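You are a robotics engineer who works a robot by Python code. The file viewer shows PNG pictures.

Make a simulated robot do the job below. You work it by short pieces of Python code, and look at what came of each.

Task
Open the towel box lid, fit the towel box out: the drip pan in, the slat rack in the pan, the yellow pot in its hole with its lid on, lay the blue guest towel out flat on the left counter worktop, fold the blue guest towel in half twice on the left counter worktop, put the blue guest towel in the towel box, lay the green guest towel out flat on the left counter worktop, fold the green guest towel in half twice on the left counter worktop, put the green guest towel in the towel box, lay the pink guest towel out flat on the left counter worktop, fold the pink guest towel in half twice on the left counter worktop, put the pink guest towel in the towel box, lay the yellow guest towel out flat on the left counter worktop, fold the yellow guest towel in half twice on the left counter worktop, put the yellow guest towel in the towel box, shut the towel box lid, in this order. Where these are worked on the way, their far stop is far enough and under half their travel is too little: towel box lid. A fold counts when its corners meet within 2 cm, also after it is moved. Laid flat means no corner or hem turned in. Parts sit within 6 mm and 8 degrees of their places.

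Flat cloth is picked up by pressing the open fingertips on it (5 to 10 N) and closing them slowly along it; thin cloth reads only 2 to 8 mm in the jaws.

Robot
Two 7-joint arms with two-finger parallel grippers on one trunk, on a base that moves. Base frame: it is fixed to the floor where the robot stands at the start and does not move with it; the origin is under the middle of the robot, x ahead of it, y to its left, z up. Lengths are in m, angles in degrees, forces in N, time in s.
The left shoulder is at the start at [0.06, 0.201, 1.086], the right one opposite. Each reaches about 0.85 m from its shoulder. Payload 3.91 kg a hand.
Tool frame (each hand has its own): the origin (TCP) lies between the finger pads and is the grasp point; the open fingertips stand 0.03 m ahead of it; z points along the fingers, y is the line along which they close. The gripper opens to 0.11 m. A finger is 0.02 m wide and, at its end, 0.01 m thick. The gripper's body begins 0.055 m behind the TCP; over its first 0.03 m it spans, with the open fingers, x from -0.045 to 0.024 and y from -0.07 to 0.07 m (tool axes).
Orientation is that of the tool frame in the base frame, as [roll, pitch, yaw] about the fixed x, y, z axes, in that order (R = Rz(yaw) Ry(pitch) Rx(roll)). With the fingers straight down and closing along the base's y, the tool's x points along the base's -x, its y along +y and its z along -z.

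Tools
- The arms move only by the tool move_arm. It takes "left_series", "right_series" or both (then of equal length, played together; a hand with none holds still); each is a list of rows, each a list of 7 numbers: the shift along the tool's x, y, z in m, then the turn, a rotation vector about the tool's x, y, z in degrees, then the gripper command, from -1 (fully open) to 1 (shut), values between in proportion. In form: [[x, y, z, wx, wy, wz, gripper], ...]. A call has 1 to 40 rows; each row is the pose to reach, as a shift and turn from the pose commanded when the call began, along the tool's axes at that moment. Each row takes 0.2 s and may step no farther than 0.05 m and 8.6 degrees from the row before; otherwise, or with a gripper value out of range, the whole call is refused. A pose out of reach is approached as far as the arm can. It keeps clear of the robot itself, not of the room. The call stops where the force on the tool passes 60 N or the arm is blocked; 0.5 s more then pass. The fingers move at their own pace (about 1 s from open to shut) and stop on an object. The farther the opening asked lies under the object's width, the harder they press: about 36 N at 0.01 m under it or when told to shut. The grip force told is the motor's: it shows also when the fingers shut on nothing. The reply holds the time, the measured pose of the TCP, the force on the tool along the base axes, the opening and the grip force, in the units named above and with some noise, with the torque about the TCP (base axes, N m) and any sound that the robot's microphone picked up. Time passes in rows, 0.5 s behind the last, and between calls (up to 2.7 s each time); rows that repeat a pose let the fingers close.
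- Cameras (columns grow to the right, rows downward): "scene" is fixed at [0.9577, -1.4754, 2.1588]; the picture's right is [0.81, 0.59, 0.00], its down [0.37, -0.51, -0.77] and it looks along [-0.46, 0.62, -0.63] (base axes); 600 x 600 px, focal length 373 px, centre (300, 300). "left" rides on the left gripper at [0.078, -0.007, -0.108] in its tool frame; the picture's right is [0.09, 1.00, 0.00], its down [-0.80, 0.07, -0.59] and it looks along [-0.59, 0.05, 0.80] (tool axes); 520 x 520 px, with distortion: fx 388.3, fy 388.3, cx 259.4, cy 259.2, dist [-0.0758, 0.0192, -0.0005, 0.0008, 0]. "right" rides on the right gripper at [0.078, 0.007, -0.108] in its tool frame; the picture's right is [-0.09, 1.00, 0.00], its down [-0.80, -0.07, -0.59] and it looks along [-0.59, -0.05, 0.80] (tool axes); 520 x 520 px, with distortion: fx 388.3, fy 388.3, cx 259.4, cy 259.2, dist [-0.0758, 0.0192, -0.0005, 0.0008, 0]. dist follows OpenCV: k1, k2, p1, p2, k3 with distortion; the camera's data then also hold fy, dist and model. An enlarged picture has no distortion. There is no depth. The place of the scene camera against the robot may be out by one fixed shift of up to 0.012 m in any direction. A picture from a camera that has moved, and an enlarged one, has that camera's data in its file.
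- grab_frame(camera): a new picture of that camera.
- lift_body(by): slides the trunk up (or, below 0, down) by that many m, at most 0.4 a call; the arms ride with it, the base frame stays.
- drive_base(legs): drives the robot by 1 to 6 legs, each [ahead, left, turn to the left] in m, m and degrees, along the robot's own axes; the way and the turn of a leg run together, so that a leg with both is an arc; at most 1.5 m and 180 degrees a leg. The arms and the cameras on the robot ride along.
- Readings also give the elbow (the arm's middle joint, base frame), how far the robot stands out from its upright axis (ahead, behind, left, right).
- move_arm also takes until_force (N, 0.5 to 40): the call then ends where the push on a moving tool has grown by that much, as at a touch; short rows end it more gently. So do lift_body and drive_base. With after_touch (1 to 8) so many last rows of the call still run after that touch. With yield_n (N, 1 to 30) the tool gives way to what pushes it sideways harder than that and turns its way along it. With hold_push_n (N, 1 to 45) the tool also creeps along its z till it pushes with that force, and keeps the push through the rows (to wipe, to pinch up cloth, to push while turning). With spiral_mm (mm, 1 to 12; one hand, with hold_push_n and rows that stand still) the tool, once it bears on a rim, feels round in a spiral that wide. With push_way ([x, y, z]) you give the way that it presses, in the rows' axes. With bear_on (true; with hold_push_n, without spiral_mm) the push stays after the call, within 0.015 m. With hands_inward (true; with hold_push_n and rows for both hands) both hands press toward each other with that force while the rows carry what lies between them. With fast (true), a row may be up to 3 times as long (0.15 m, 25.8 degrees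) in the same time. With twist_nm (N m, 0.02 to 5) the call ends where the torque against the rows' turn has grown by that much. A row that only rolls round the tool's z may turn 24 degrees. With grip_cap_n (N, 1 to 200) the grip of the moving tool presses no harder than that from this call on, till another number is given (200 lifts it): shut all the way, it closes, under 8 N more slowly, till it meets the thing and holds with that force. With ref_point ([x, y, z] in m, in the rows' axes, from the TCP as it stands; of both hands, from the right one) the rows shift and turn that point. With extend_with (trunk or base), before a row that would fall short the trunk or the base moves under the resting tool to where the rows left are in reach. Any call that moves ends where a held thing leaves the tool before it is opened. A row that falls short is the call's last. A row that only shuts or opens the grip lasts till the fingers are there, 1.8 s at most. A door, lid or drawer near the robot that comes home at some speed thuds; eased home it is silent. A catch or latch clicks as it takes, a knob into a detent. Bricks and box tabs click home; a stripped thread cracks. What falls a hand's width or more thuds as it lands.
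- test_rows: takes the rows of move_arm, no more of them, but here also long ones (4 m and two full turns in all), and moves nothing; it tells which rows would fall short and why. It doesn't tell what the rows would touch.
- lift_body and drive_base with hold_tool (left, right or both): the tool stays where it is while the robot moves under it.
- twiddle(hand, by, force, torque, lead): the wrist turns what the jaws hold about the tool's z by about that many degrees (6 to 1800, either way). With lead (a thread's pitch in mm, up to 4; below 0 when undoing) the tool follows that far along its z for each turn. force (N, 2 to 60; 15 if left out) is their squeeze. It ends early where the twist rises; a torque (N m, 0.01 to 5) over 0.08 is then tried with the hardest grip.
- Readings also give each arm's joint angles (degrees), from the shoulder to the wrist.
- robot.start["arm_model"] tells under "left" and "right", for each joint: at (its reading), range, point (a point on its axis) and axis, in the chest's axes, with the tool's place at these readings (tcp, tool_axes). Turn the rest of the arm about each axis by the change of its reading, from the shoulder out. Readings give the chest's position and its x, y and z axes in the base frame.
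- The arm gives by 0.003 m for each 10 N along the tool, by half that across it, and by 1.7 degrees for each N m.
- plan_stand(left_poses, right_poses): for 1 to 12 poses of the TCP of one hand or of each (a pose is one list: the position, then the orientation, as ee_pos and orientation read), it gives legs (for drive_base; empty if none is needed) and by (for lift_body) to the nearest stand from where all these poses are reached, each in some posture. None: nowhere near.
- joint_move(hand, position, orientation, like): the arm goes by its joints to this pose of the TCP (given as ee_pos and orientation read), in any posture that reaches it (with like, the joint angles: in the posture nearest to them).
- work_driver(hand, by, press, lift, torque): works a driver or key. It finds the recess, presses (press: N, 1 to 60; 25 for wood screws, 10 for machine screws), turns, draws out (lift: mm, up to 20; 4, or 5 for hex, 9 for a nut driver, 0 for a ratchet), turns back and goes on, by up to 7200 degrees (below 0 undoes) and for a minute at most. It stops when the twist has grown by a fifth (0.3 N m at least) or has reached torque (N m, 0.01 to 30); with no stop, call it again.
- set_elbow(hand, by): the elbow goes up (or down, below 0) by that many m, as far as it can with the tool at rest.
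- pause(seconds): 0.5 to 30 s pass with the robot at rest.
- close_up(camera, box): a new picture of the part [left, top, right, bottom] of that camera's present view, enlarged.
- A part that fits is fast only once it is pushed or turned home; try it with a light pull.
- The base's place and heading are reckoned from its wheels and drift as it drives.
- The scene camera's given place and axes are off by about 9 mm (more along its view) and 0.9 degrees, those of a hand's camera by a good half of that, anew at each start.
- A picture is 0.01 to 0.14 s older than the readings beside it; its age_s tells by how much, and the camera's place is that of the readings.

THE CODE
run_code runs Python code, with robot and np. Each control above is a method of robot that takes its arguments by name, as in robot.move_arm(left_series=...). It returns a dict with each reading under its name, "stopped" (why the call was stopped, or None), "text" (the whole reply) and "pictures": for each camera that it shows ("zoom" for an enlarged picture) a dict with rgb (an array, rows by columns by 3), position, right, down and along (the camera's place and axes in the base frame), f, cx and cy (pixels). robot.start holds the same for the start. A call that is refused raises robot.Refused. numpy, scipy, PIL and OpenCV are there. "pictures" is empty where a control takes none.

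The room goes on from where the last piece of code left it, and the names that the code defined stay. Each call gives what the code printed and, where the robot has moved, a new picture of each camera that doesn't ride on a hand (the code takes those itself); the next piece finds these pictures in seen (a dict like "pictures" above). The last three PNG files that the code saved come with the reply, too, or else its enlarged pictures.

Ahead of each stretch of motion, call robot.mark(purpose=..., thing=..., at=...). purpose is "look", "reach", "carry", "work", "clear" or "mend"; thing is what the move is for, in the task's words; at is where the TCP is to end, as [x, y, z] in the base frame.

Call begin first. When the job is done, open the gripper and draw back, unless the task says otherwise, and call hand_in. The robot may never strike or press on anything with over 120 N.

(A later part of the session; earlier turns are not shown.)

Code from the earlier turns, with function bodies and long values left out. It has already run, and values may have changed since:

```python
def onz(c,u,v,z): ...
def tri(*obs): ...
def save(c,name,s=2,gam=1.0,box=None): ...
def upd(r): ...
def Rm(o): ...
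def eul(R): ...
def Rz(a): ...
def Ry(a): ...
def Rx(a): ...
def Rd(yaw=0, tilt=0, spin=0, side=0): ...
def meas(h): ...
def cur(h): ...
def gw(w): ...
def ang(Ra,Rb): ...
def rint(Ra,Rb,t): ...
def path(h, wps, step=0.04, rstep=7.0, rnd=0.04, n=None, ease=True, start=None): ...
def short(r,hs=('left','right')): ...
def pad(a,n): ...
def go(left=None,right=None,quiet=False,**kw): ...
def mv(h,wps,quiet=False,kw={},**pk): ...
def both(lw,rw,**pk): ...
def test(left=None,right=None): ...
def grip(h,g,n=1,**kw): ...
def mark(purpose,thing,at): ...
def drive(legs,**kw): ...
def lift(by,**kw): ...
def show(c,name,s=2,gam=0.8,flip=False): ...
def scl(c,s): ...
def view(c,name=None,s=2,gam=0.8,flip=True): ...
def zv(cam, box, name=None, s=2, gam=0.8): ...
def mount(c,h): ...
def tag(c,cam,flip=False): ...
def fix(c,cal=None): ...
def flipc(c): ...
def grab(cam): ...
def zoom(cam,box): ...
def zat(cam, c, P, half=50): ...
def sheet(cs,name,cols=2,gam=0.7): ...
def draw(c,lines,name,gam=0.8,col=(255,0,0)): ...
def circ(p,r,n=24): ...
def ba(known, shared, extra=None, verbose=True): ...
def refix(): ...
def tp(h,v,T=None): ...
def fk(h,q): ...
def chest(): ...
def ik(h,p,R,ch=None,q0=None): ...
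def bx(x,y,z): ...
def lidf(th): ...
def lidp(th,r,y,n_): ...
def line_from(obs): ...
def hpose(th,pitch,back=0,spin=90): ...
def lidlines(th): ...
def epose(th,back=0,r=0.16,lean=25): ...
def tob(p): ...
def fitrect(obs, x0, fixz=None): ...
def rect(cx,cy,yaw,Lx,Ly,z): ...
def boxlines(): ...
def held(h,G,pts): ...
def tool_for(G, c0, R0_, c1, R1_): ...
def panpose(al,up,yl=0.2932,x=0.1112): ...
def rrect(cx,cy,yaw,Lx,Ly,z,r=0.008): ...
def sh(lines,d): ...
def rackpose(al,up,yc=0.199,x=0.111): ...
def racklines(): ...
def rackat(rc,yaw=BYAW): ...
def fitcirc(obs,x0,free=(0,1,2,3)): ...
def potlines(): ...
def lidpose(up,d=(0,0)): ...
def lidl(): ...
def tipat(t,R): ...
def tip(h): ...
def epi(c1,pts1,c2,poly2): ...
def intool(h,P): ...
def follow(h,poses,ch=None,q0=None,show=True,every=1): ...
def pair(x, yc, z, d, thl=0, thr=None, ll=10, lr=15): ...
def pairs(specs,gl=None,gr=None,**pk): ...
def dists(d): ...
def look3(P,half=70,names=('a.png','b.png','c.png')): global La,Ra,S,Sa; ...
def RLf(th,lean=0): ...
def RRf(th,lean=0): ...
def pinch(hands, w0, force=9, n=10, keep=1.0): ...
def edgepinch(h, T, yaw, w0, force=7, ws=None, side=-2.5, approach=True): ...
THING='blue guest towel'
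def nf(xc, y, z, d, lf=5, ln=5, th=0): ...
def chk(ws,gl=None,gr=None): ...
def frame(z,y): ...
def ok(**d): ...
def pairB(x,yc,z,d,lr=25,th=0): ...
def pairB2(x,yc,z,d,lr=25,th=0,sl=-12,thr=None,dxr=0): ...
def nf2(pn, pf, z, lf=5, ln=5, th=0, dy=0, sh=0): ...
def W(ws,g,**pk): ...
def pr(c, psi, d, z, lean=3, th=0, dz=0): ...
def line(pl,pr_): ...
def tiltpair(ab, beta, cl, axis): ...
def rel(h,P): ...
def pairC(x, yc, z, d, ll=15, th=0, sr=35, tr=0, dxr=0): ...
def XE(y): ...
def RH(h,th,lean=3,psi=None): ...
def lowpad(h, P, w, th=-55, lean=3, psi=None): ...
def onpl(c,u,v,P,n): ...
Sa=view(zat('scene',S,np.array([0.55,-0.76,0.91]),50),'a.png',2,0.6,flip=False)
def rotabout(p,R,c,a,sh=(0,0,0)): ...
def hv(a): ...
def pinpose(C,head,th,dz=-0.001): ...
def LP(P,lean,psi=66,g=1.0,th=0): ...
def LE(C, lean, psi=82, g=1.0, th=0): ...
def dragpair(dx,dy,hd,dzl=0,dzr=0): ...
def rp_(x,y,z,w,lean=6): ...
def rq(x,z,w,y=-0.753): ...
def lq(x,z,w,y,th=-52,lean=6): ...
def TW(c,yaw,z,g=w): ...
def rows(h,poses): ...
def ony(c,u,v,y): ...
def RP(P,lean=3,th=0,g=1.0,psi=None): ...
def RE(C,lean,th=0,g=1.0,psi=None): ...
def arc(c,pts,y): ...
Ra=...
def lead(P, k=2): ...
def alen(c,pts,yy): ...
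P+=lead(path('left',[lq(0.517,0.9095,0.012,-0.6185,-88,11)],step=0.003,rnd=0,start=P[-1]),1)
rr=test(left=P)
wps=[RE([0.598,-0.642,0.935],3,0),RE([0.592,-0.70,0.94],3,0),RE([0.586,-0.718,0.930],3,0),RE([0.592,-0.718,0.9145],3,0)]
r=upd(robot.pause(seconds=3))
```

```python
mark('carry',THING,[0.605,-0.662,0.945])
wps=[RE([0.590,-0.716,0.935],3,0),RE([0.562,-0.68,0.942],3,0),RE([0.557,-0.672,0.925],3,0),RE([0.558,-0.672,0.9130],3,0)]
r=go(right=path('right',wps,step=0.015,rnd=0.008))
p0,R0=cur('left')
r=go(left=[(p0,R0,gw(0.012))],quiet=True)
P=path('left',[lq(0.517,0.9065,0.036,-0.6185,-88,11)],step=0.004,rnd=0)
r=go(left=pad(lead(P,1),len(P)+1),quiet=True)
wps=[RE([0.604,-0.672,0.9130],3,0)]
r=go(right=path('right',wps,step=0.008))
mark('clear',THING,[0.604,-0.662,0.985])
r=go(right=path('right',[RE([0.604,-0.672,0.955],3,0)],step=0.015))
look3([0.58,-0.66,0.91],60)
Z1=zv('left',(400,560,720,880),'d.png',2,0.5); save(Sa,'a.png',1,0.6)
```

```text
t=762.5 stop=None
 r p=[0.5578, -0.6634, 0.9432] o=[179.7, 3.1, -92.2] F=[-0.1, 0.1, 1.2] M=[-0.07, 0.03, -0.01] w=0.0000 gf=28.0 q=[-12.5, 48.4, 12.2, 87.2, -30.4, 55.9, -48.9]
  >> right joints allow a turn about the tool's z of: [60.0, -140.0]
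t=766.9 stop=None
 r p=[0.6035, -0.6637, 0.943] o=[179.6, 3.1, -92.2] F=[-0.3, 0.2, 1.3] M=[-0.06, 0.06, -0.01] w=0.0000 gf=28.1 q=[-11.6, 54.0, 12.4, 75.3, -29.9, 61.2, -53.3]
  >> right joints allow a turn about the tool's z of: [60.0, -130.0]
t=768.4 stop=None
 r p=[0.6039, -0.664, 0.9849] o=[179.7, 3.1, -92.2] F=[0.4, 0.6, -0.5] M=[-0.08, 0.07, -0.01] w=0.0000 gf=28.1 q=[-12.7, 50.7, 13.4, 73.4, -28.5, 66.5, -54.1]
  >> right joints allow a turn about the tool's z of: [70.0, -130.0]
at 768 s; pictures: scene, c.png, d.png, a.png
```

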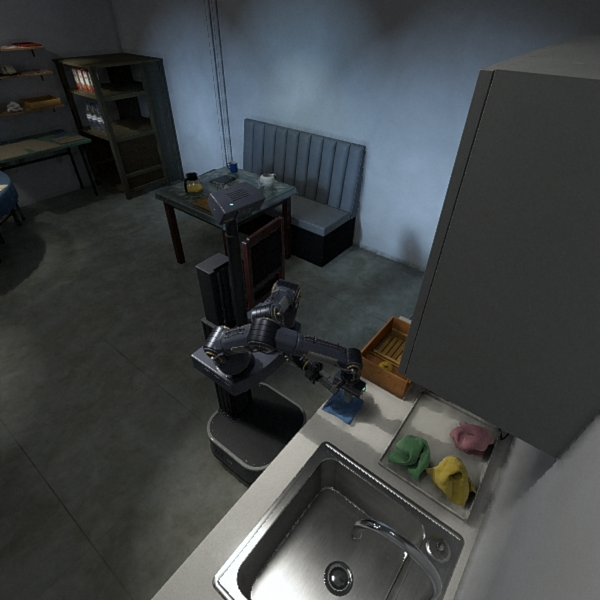

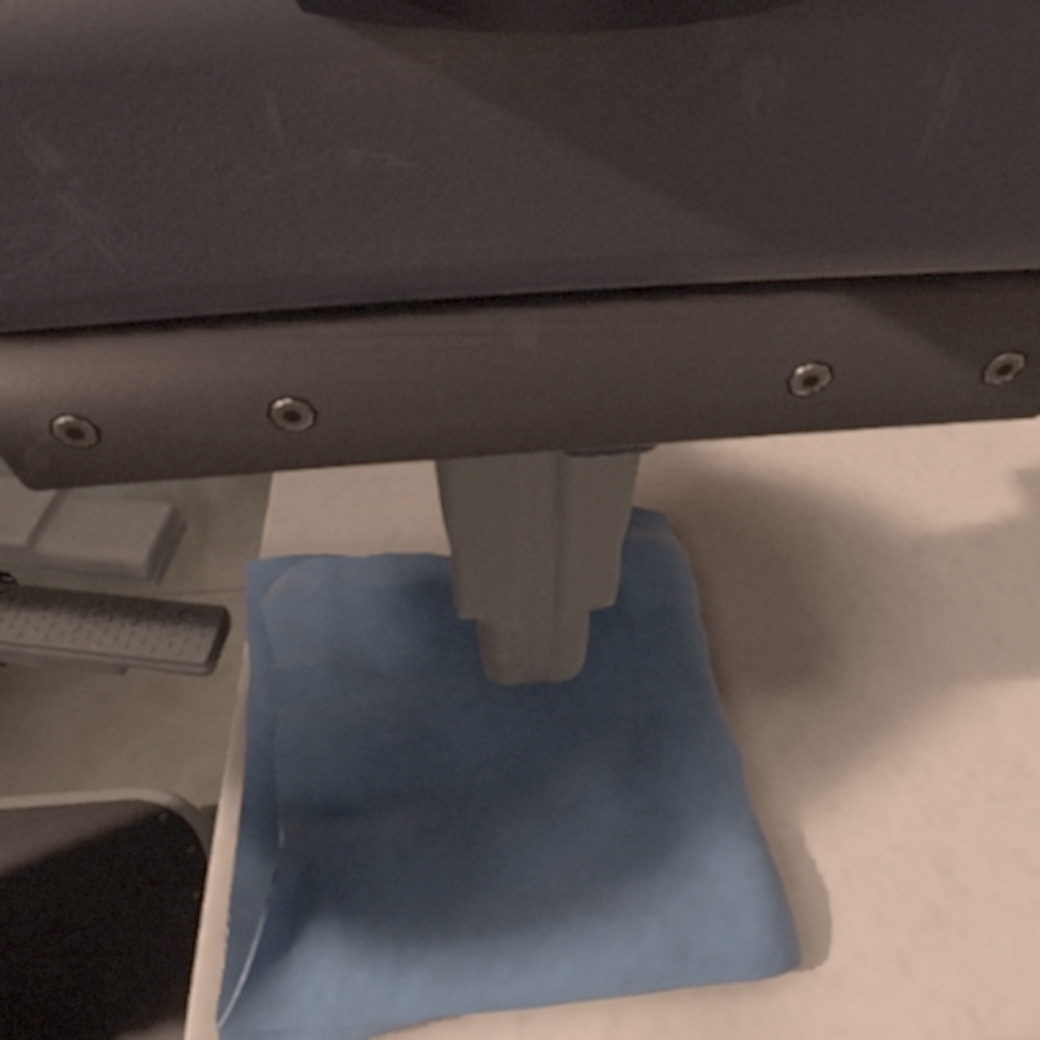

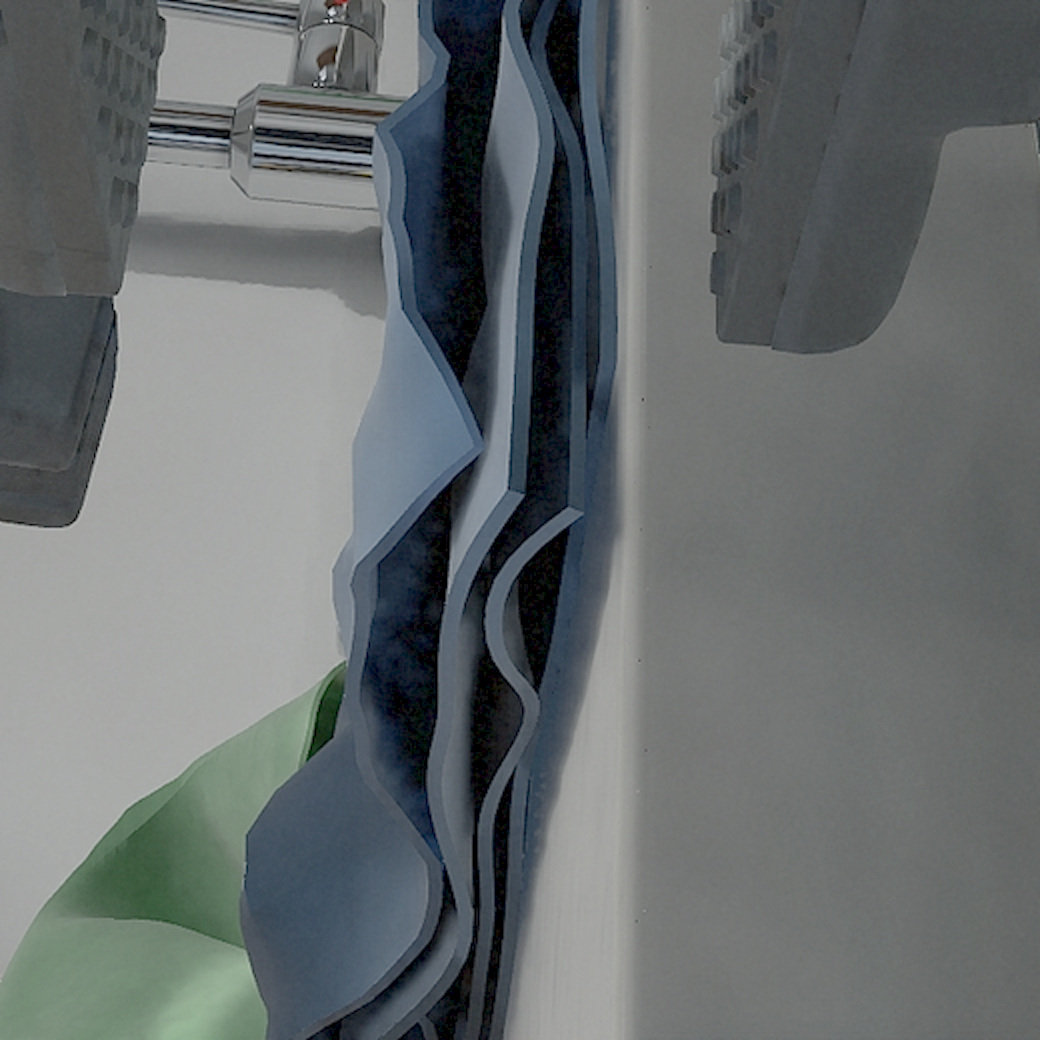

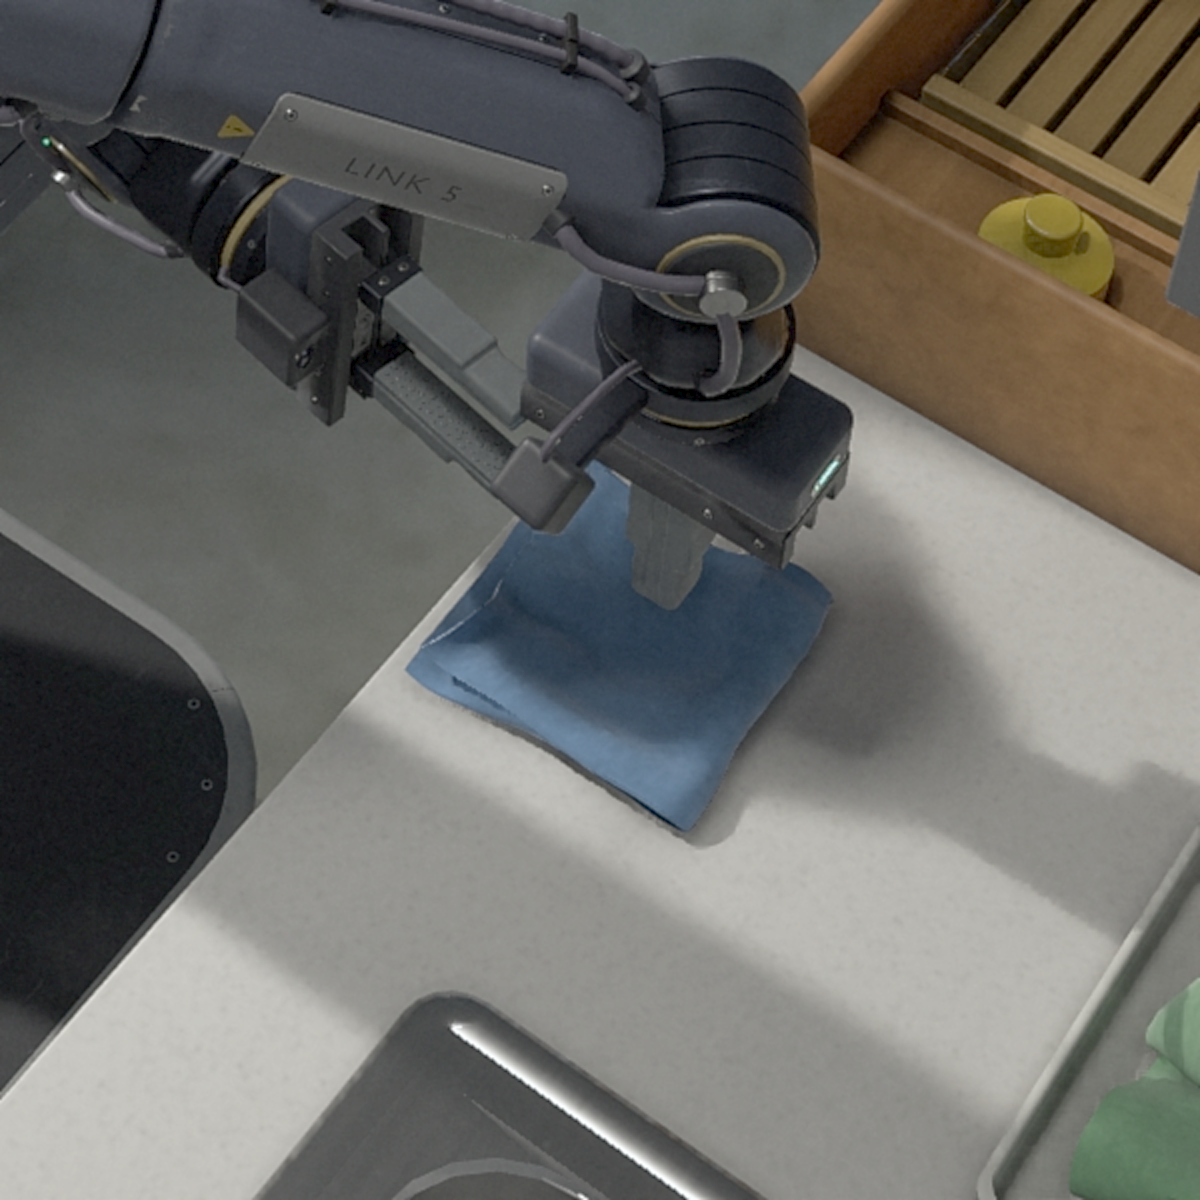

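```python
for n,(u,v) in dict(A=(480,447),B=(517,492),C=(575,512),D=(607,370)).items(): print(n,ony(Z1,u,v,-0.611))
r=upd(robot.pause(seconds=1.0))
mark('reach',THING,[0.564,-0.663,0.944])
P=path('right',[RE([0.604,-0.672,0.920],3,0)],step=0.015)+[RE([0.604,-0.672,0.9150],3,0),RE([0.604,-0.672,0.9128],3,0),RE([0.604,-0.672,0.9128],3,0)]
P+=path('right',[RE([0.564,-0.672,0.9128],3,0)],step=0.008,start=P[-1])
r=go(right=P)
Z1=zv('left',(400,440,720,760),'d.png',2,0.5)
```

```text
A [ 0.5331 -0.611   0.9194]
B [ 0.5376 -0.611   0.9165]
C [ 0.5391 -0.611   0.9124]
D [ 0.5237 -0.611   0.9121]
t=772.4 stop=None
 r p=[0.564, -0.664, 0.943] o=[179.7, 3.1, -92.2] F=[1.0, 0.7, 1.7] M=[-0.09, 0.04, -0.01] w=0.0000 gf=28.3 q=[-12.5, 49.0, 11.9, 85.7, -30.2, 56.4, -49.7]
  >> right joints allow a turn about the tool's z of: [60.0, -140.0]
at 772 s; pictures: scene, d.png
```

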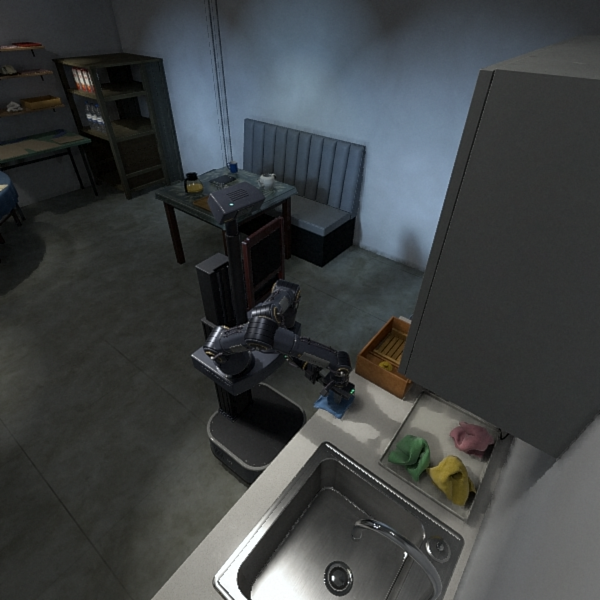

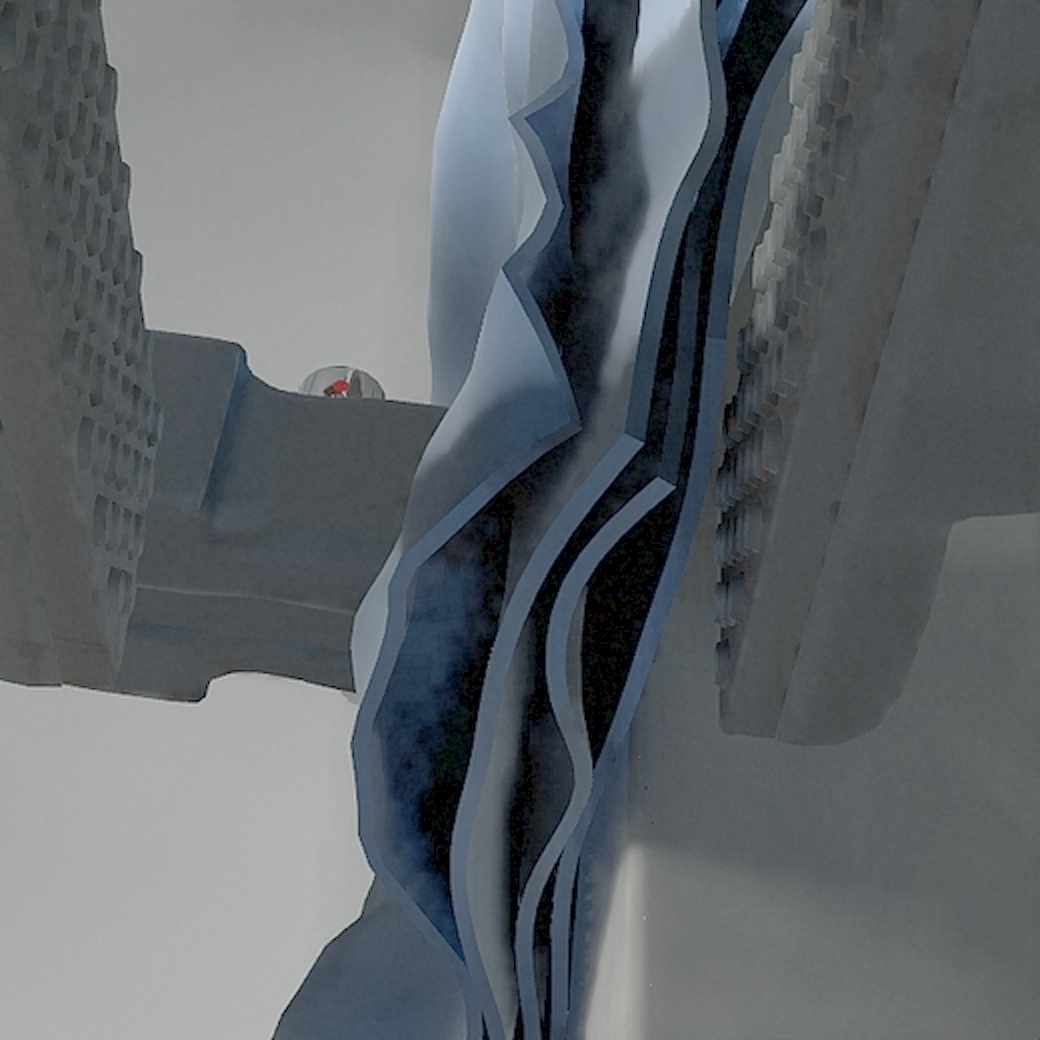

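```python
P=lead(path('left',[lq(0.517,0.9090,0.012,-0.6185,-88,11)],step=0.003,rnd=0),1)
p,R,g=lq(0.517,0.9105,0.0047,-0.6185,-88,11)
P=pad(P,len(P)+1)+[(p,R,1.0)]*3
r=go(left=P)
Z1=zv('left',(400,440,720,760),'d.png',2,0.5)
def rq2(x,z,w,y,th=-88,lean=8): return lowpad('right',[x,y,z],w,th,lean)
look3([0.56,-0.66,0.91],60)
save(Z1,'b.png',1,0.5)
```

```text
t=774.9 stop=None
 l p=[0.4883, -0.6119, 0.914] o=[92.1, 0.5, 76.9] F=[0.0, 0.7, 0.6] M=[0.0, 0.02, -0.08] w=0.0040 gf=36.4 q=[-65.7, 88.2, -29.5, 129.4, -138.7, 87.7, 116.8]
  >> left joints allow a turn about the tool's z of: [10.0, -90.0]
at 775 s; pictures: scene, a.png, c.png, b.png
```

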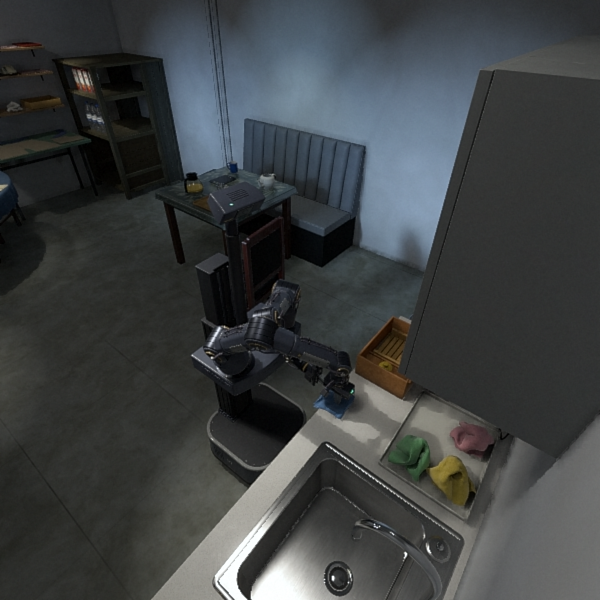

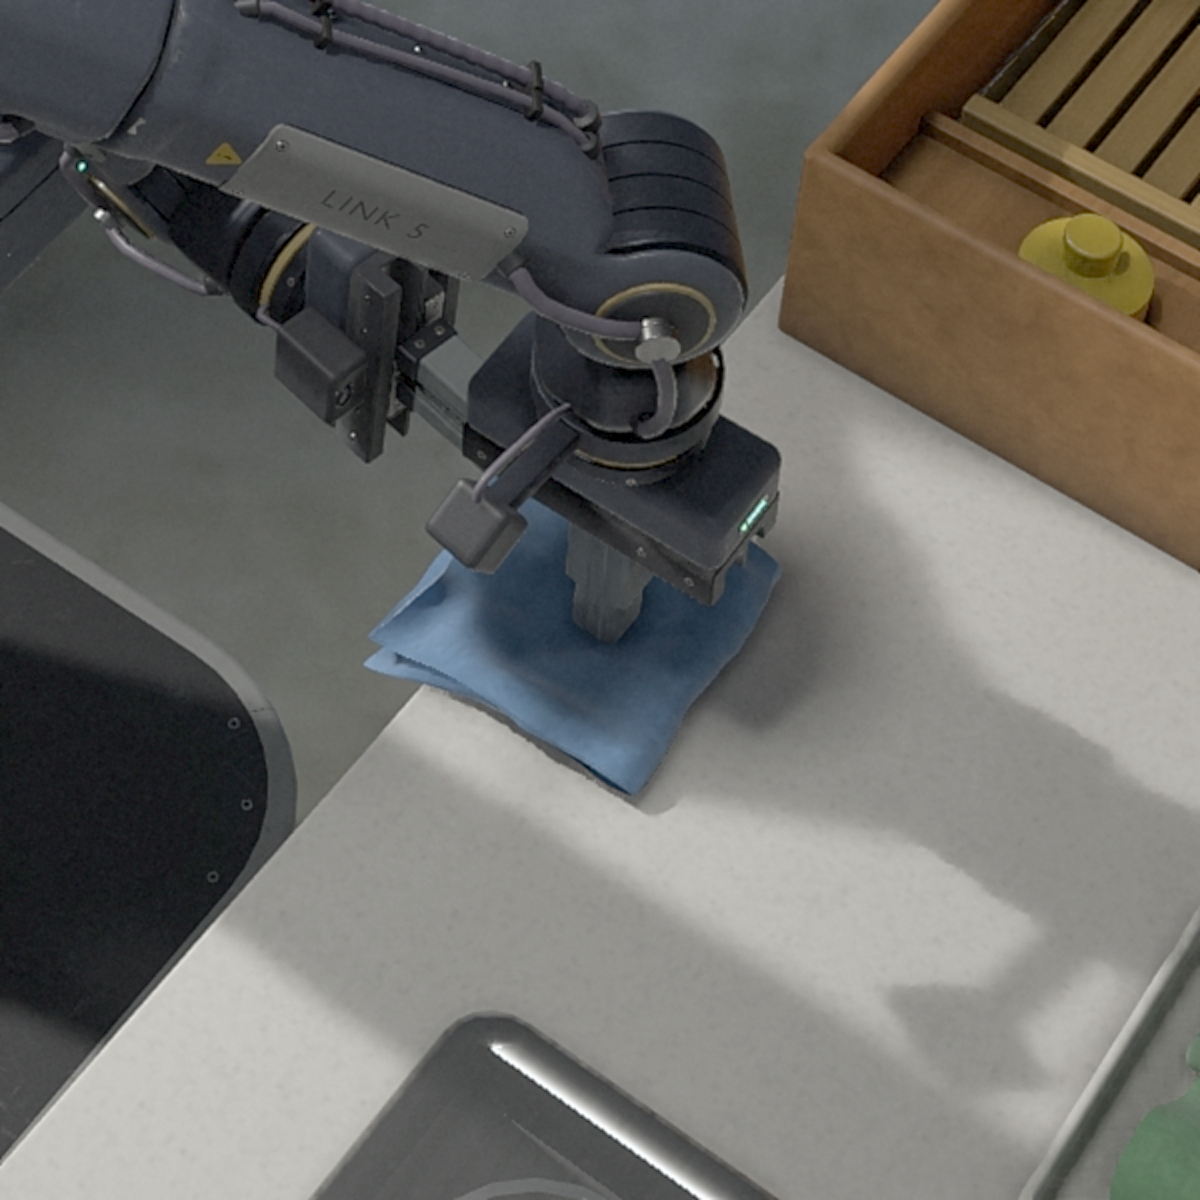

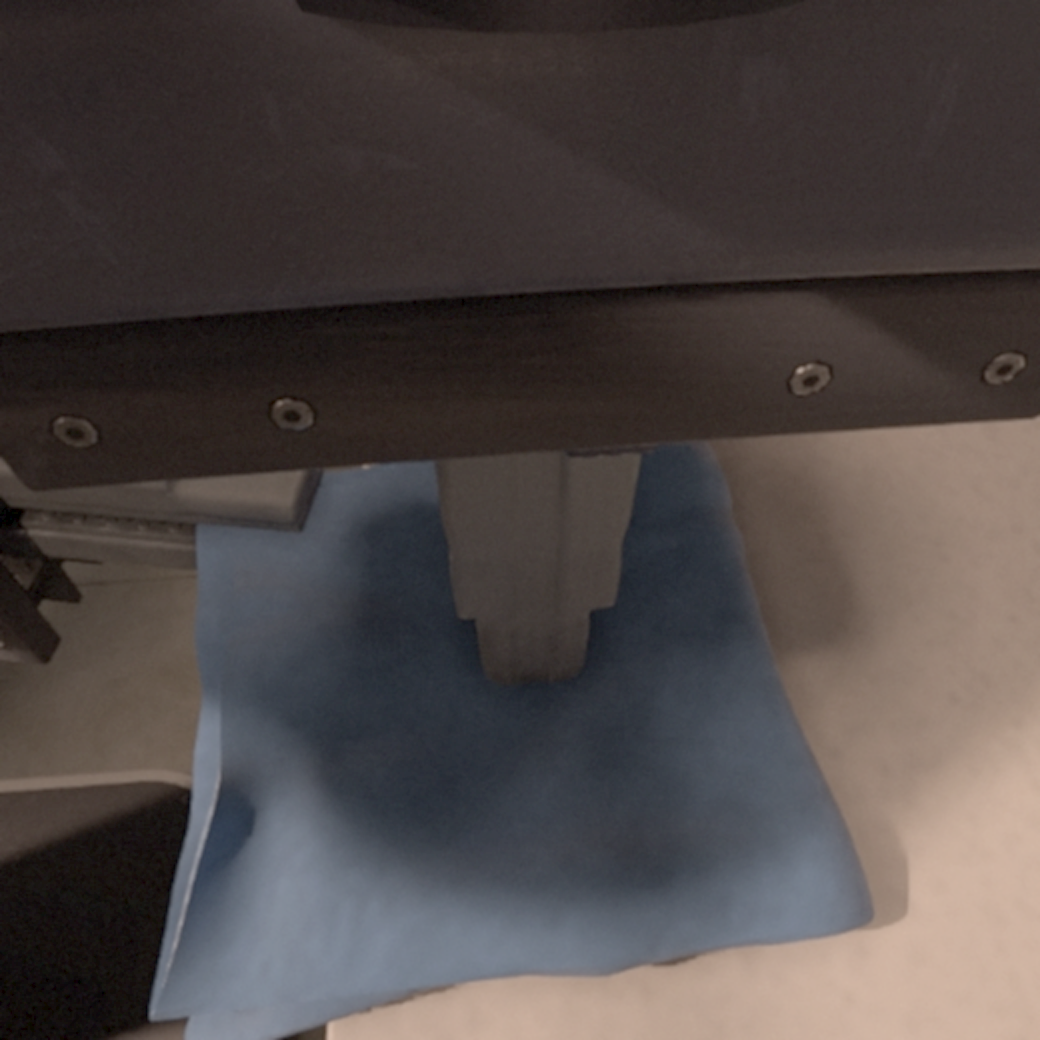

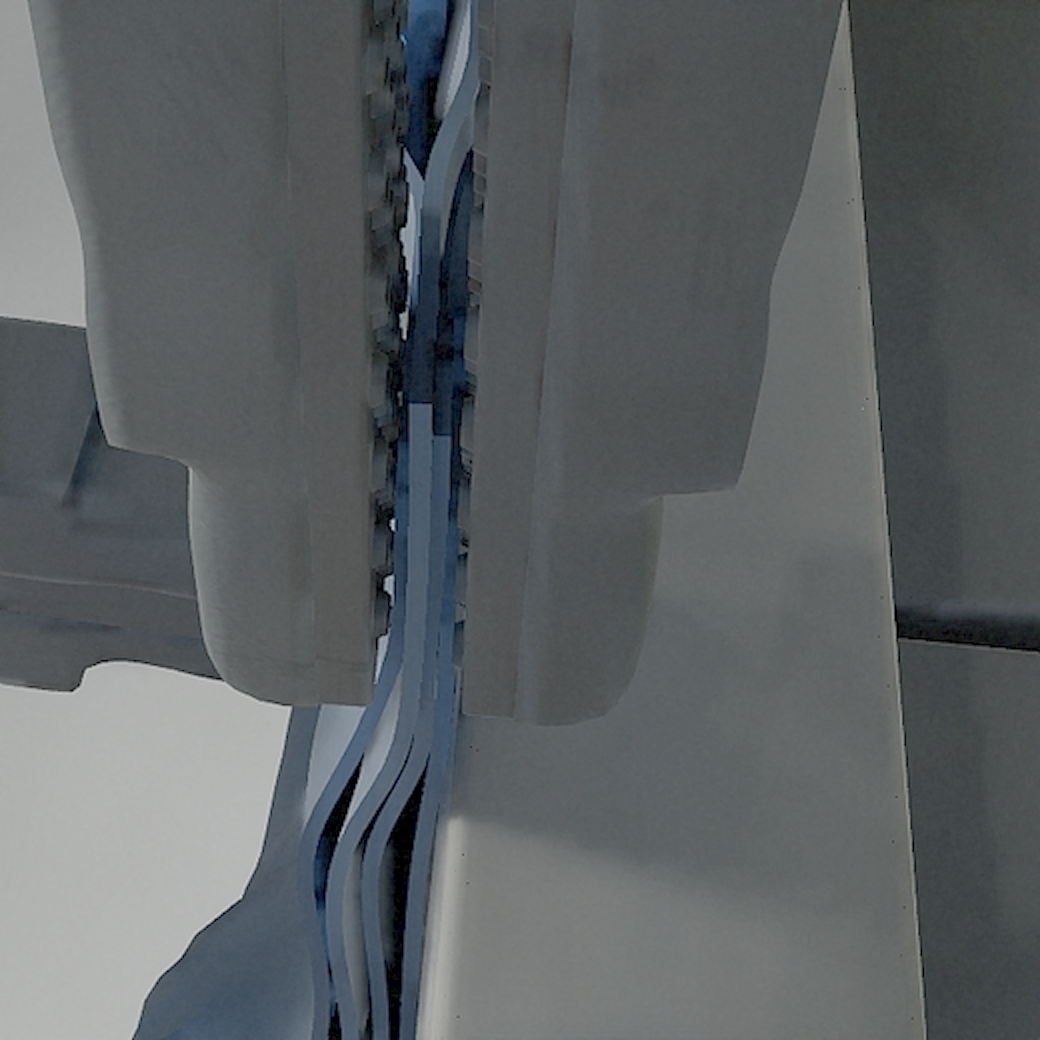

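```python
print(onz(Ra,150,1018,0.918),onz(Ra,150,1018,0.924),onz(Ra,187,1038,0.908),onz(Sa,369,637,0.92),onz(Sa,364,664,0.908))
yF=-0.712
for th,thl in((-85,-88),(-75,-75),(-65,-65)):
    rw=[RE([0.556,-0.685,0.95],4,-8),lowpad('right',[0.49,yF-0.01,0.945],0.03,-45,9),rq2(0.468,0.897,0.05,yF,th,9),rq2(0.512,0.897,0.05,yF,th,9),rq2(0.512,0.9105,0.005,yF,th,9)]
    pl=lq(0.517,0.9115,0.004,-0.6185,thl,11)
    PR=path('right',rw,step=0.025,rnd=0.015)
    PL=[(p,R,1.0) for p,R,g in path('left',[pl],step=0.004,rstep=4)]
    print(th,len(PR),end=' '); test(left=PL,right=PR)
```

```text
[ 0.4975 -0.7234  0.918 ] [ 0.5    -0.7243  0.924 ] [ 0.4998 -0.7254  0.908 ] [ 0.5017 -0.7345  0.92  ] [ 0.5027 -0.7387  0.908 ]
-85 17 right hand would fall short: row 12, 13, 14, 15, 16, 17 (row 12: joint 5 at its end (1 is at the shoulder); short by 0.011 m and 7.0 degrees; another posture of the arm reaches the last pose; with extend_with the robot looks for a place from which the rows are in reach)
-75 15 right hand would fall short: row 11, 12, 13, 14, 15 (row 11: joint 5 at its end (1 is at the shoulder); short by 0.005 m and 3.0 degrees; another posture of the arm reaches the last pose; with extend_with the robot looks for a place from which the rows are in reach)
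-65 14 right hand would fall short: row 12, 13, 14 (row 12: joint 5 at its end (1 is at the shoulder); short by 0.021 m and 0.0 degrees; another posture of the arm reaches the last pose; with extend_with the robot looks for a place from which the rows are in reach)
at 775 s; pictures: scene
```

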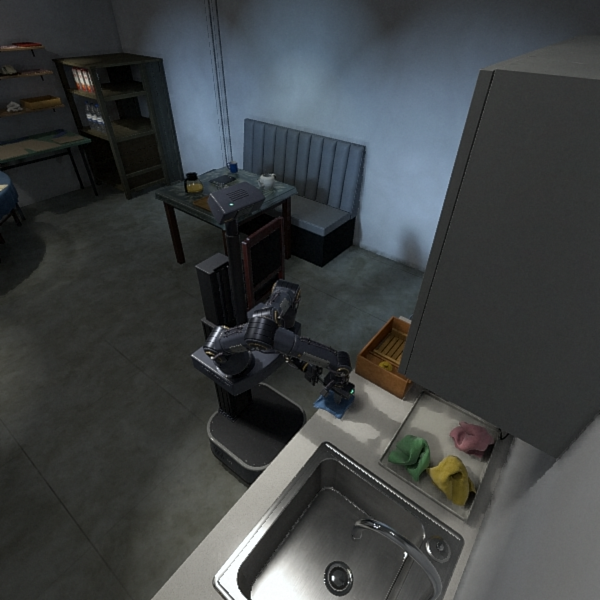

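```python
for th,thl in((-85,-88),(-75,-75),(-65,-65)):
  for lm in(20,30):
    rw=[RE([0.556,-0.69,0.95],lm*0.7,-5),lowpad('right',[0.49,yF-0.015,0.945],0.03,-42,lm),rq2(0.468,0.897,0.05,yF,th,12),rq2(0.512,0.897,0.05,yF,th,10),rq2(0.512,0.9105,0.005,yF,th,10)]
    pl=lq(0.517,0.9115,0.004,-0.6185,thl,11)
    PR=path('right',rw,step=0.025,rnd=0.015)
    PL=[(p,R,1.0) for p,R,g in path('left',[pl],step=0.004,rstep=4)]
    print(th,lm,len(PR),end=' '); test(left=PL,right=PR)
```

```text
-85 20 17 right hand would fall short: row 14, 15 (row 14: the arm would meet the other arm; short by 0.003 m and 3.0 degrees; another posture of the arm reaches the last pose; with extend_with the robot looks for a place from which the rows are in reach)
-85 30 19 right hand would fall short: row 16, 17 (row 16: the arm would meet the robot's body; short by 0.004 m and 4.0 degrees; another posture of the arm reaches the last pose; with extend_with the robot looks for a place from which the rows are in reach)
-75 20 16 every row is in reach
-75 30 17 every row is in reach
-65 20 15 every row is in reach
-65 30 16 every row is in reach
at 775 s; pictures: scene
```

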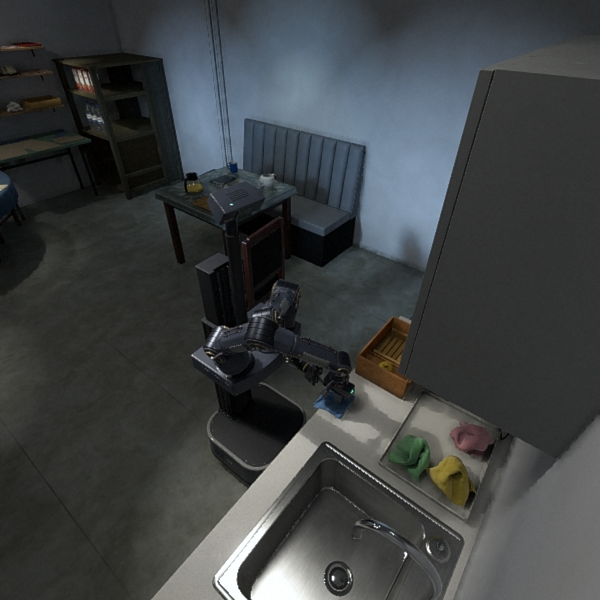

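```python
mark('reach',THING,[0.484,-0.718,0.92])
th=-75;lm=22
rw=[RE([0.556,-0.69,0.95],lm*0.7,-5),lowpad('right',[0.484,yF-0.015,0.945],0.03,-42,lm),rq2(0.470,0.895,0.05,yF,th,12),rq2(0.511,0.895,0.05,yF,th,10)]
pl=lq(0.517,0.9115,0.004,-0.6185,-75,11)
PR=path('right',rw,step=0.025,rnd=0.012)
PL=[(p,R,1.0) for p,R,g in path('left',[pl],step=0.004,rstep=4)]
rr=test(left=PL,right=PR)
if 'every row' in rr['text']:
    r=go(left=PL,right=PR)
    look3([0.56,-0.66,0.91],60)
    Z1=zv('right',(380,440,760,820),'b.png',2,0.5)
```

```text
every row is in reach
t=779.2 stop=None
 l p=[0.4895, -0.6119, 0.9218] o=[104.6, 2.9, 77.2] F=[-0.1, 0.2, 3.4] M=[-0.02, -0.09, -0.04] w=0.0040 gf=35.8 q=[-65.9, 75.8, -31.8, 133.6, -149.3, 72.6, 114.4]
 r p=[0.4888, -0.7171, 0.9268] o=[-104.8, 2.9, -82.2] F=[1.1, 0.5, -1.3] M=[-0.01, -0.08, -0.09] w=0.0490 gf=0.1 q=[-30.0, 63.3, -18.6, 140.7, 10.2, -91.0, -86.5]
  >> left joints allow a turn about the tool's z of: [10.0, -110.0] | right joints allow a turn about the tool's z of: [310.0, 0.0]
at 779 s; pictures: scene, a.png, c.png, b.png
```

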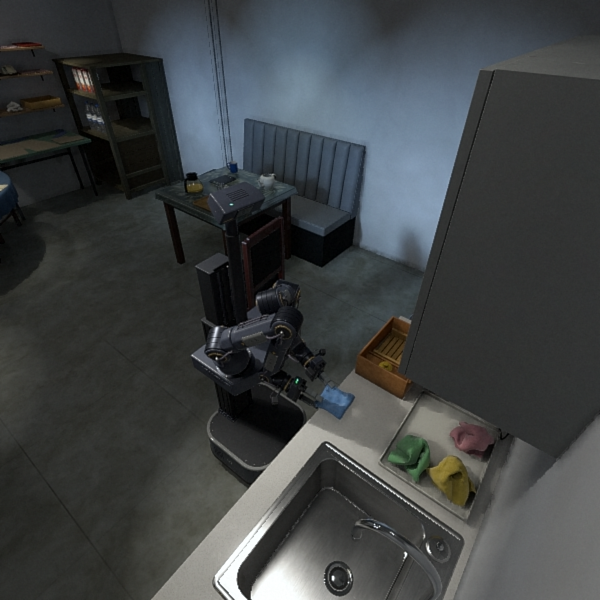

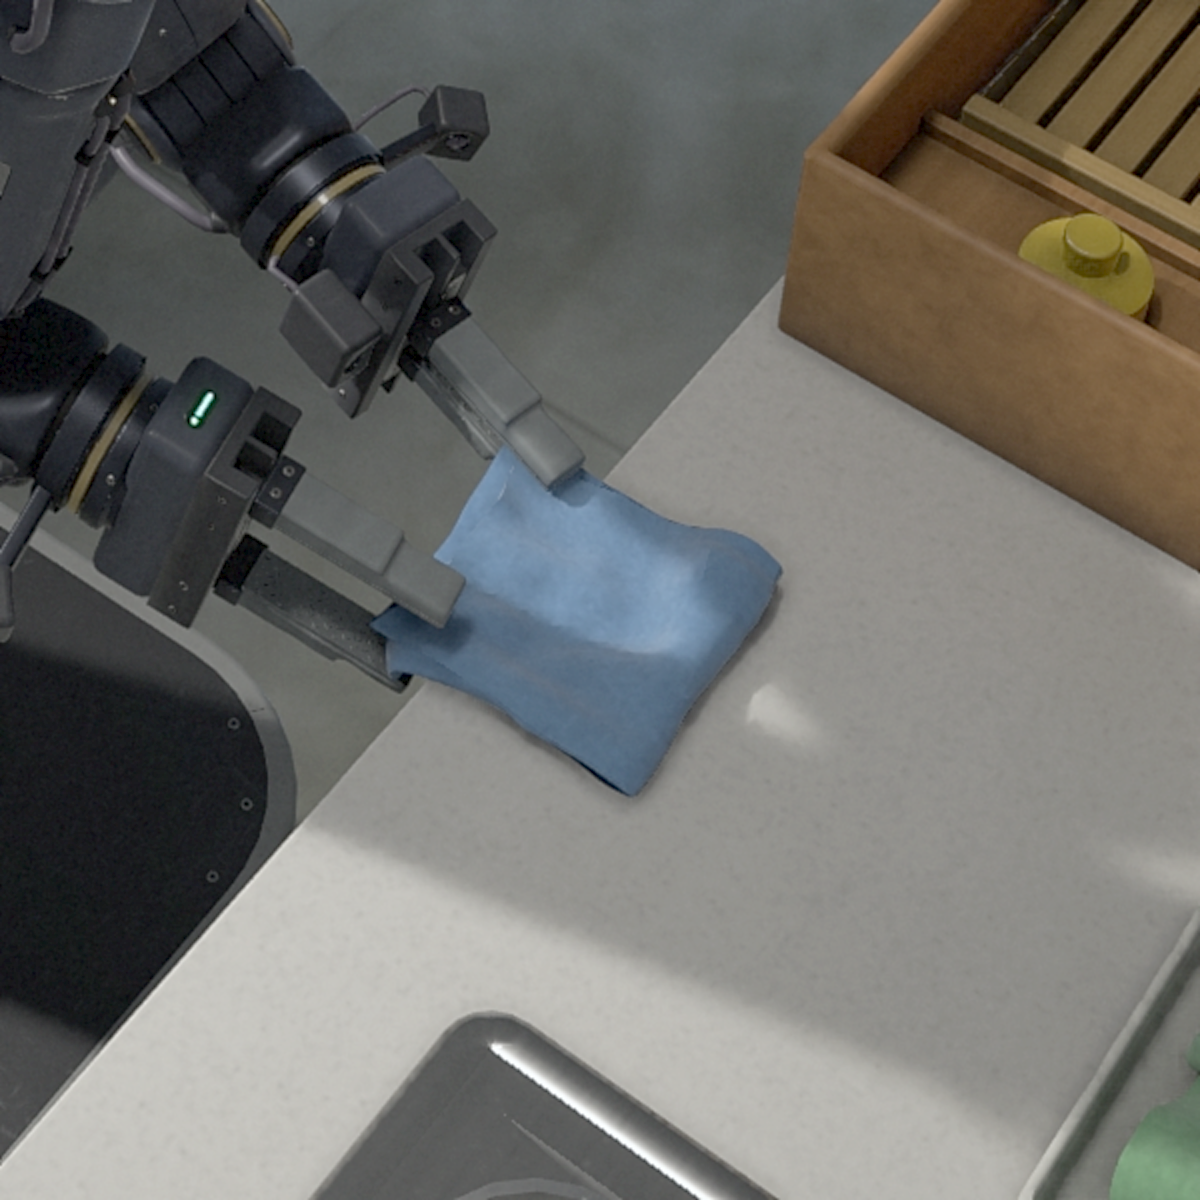

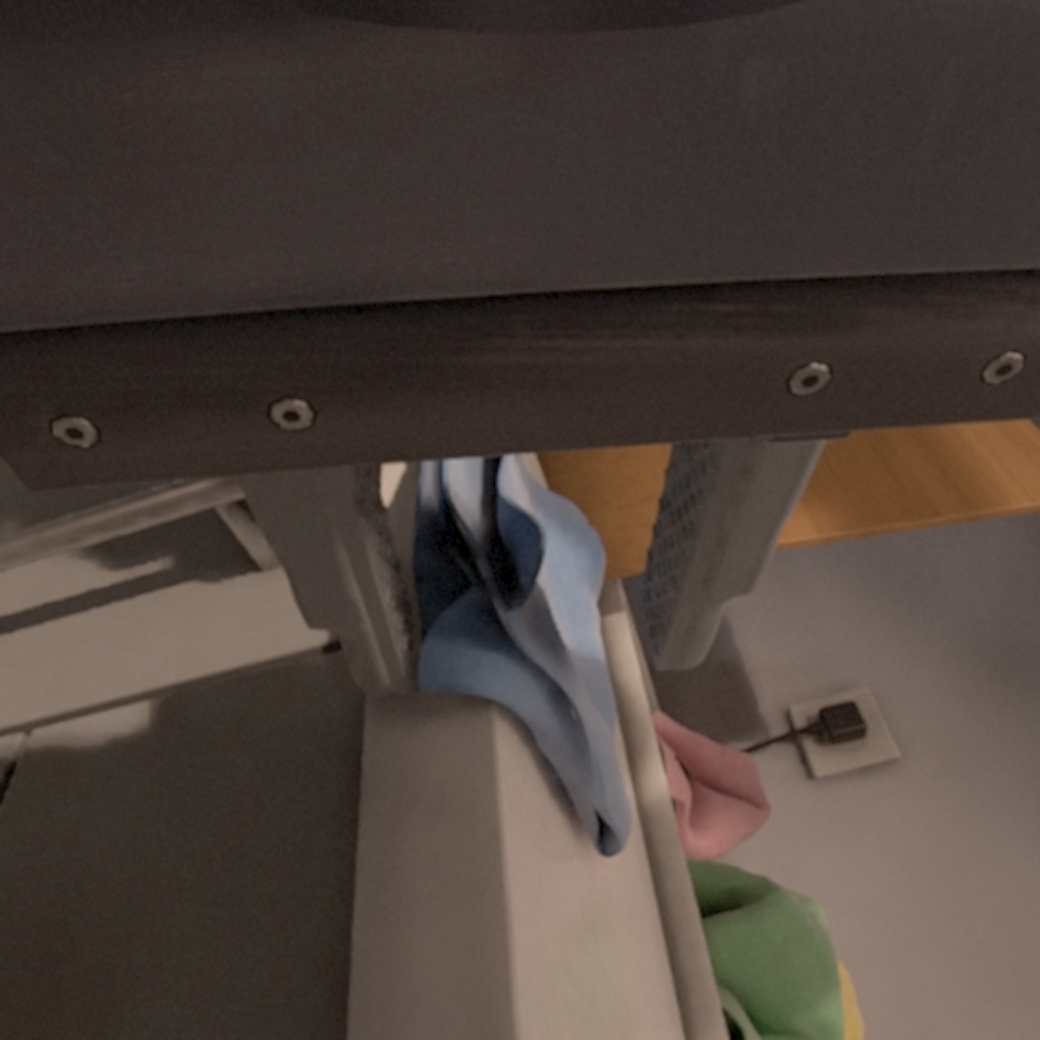

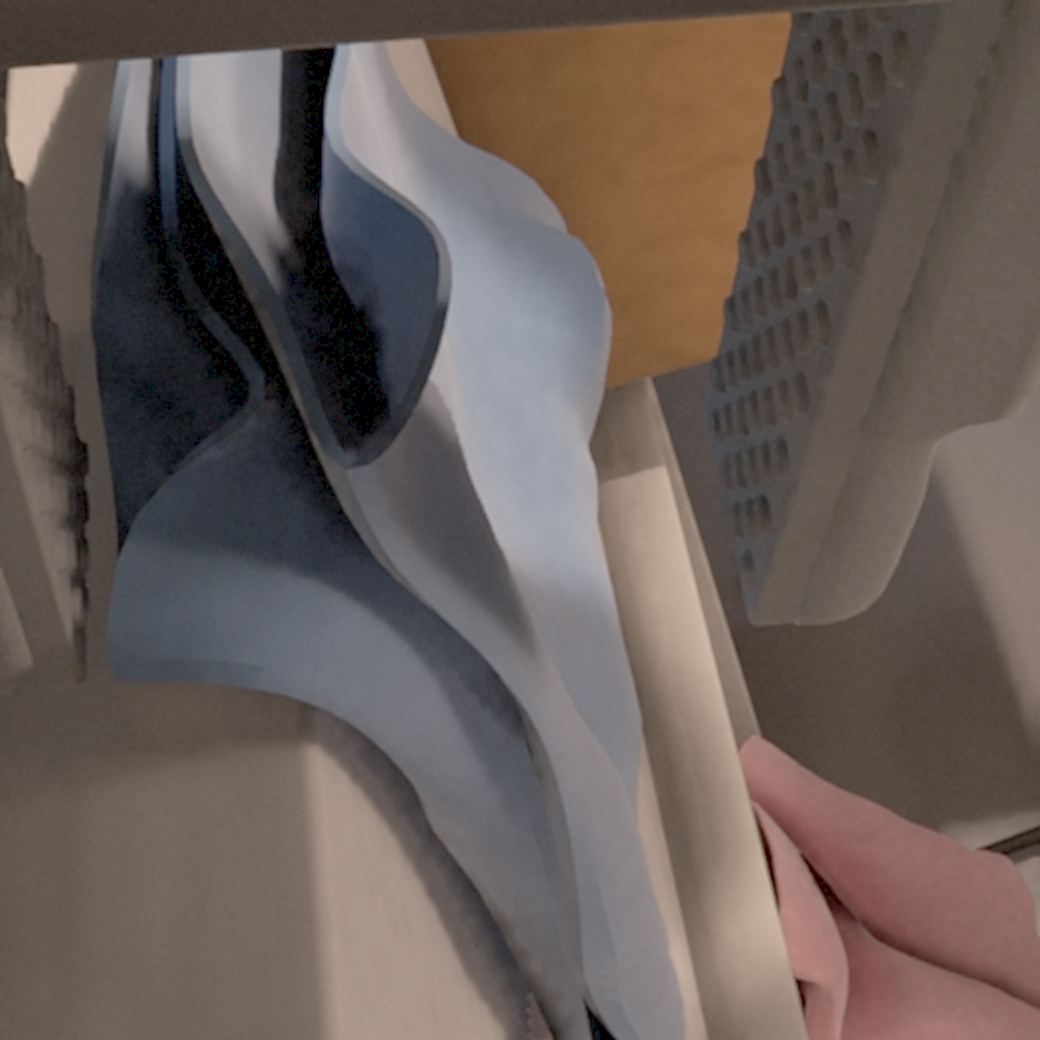

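```python
rw=[rq2(0.511,0.883,0.06,yF-0.002,th,10),rq2(0.5145,0.882,0.06,yF-0.002,th,10)]
PR=path('right',rw,step=0.006,rnd=0.002)
pl=lq(0.517,0.914,0.004,-0.6185,-75,11)
PL=[(p,R,1.0) for p,R,g in path('left',[pl],step=0.004,rstep=4)]
rr=test(left=PL,right=PR)
if 'every row' in rr['text']:
    r=go(left=PL,right=lead(PR,1))
    Z1=zv('right',(340,440,720,820),'b.png',2,0.5)
    print([ony(Z1,u,v,-0.722) for u,v in((300,600),)])
```

```text
every row is in reach
t=780.2 stop=None
 l p=[0.4894, -0.6117, 0.9233] o=[104.8, 2.9, 77.2] F=[0.3, 0.5, 0.5] M=[0.0, 0.0, -0.05] w=0.0040 gf=35.4 q=[-66.0, 75.4, -31.8, 133.8, -149.5, 72.2, 114.2]
 r p=[0.4931, -0.7182, 0.9181] o=[-104.9, 3.0, -82.7] F=[1.0, 0.6, -1.2] M=[-0.02, -0.08, -0.1] w=0.0601 gf=0.0 q=[-29.3, 65.0, -18.6, 139.3, 10.4, -91.3, -86.1]
  >> left joints allow a turn about the tool's z of: [30.0, -110.0] | right joints allow a turn about the tool's z of: [310.0, -10.0]
[array([ 0.5096, -0.722 ,  0.8968])]
at 780 s; pictures: scene, b.png
```

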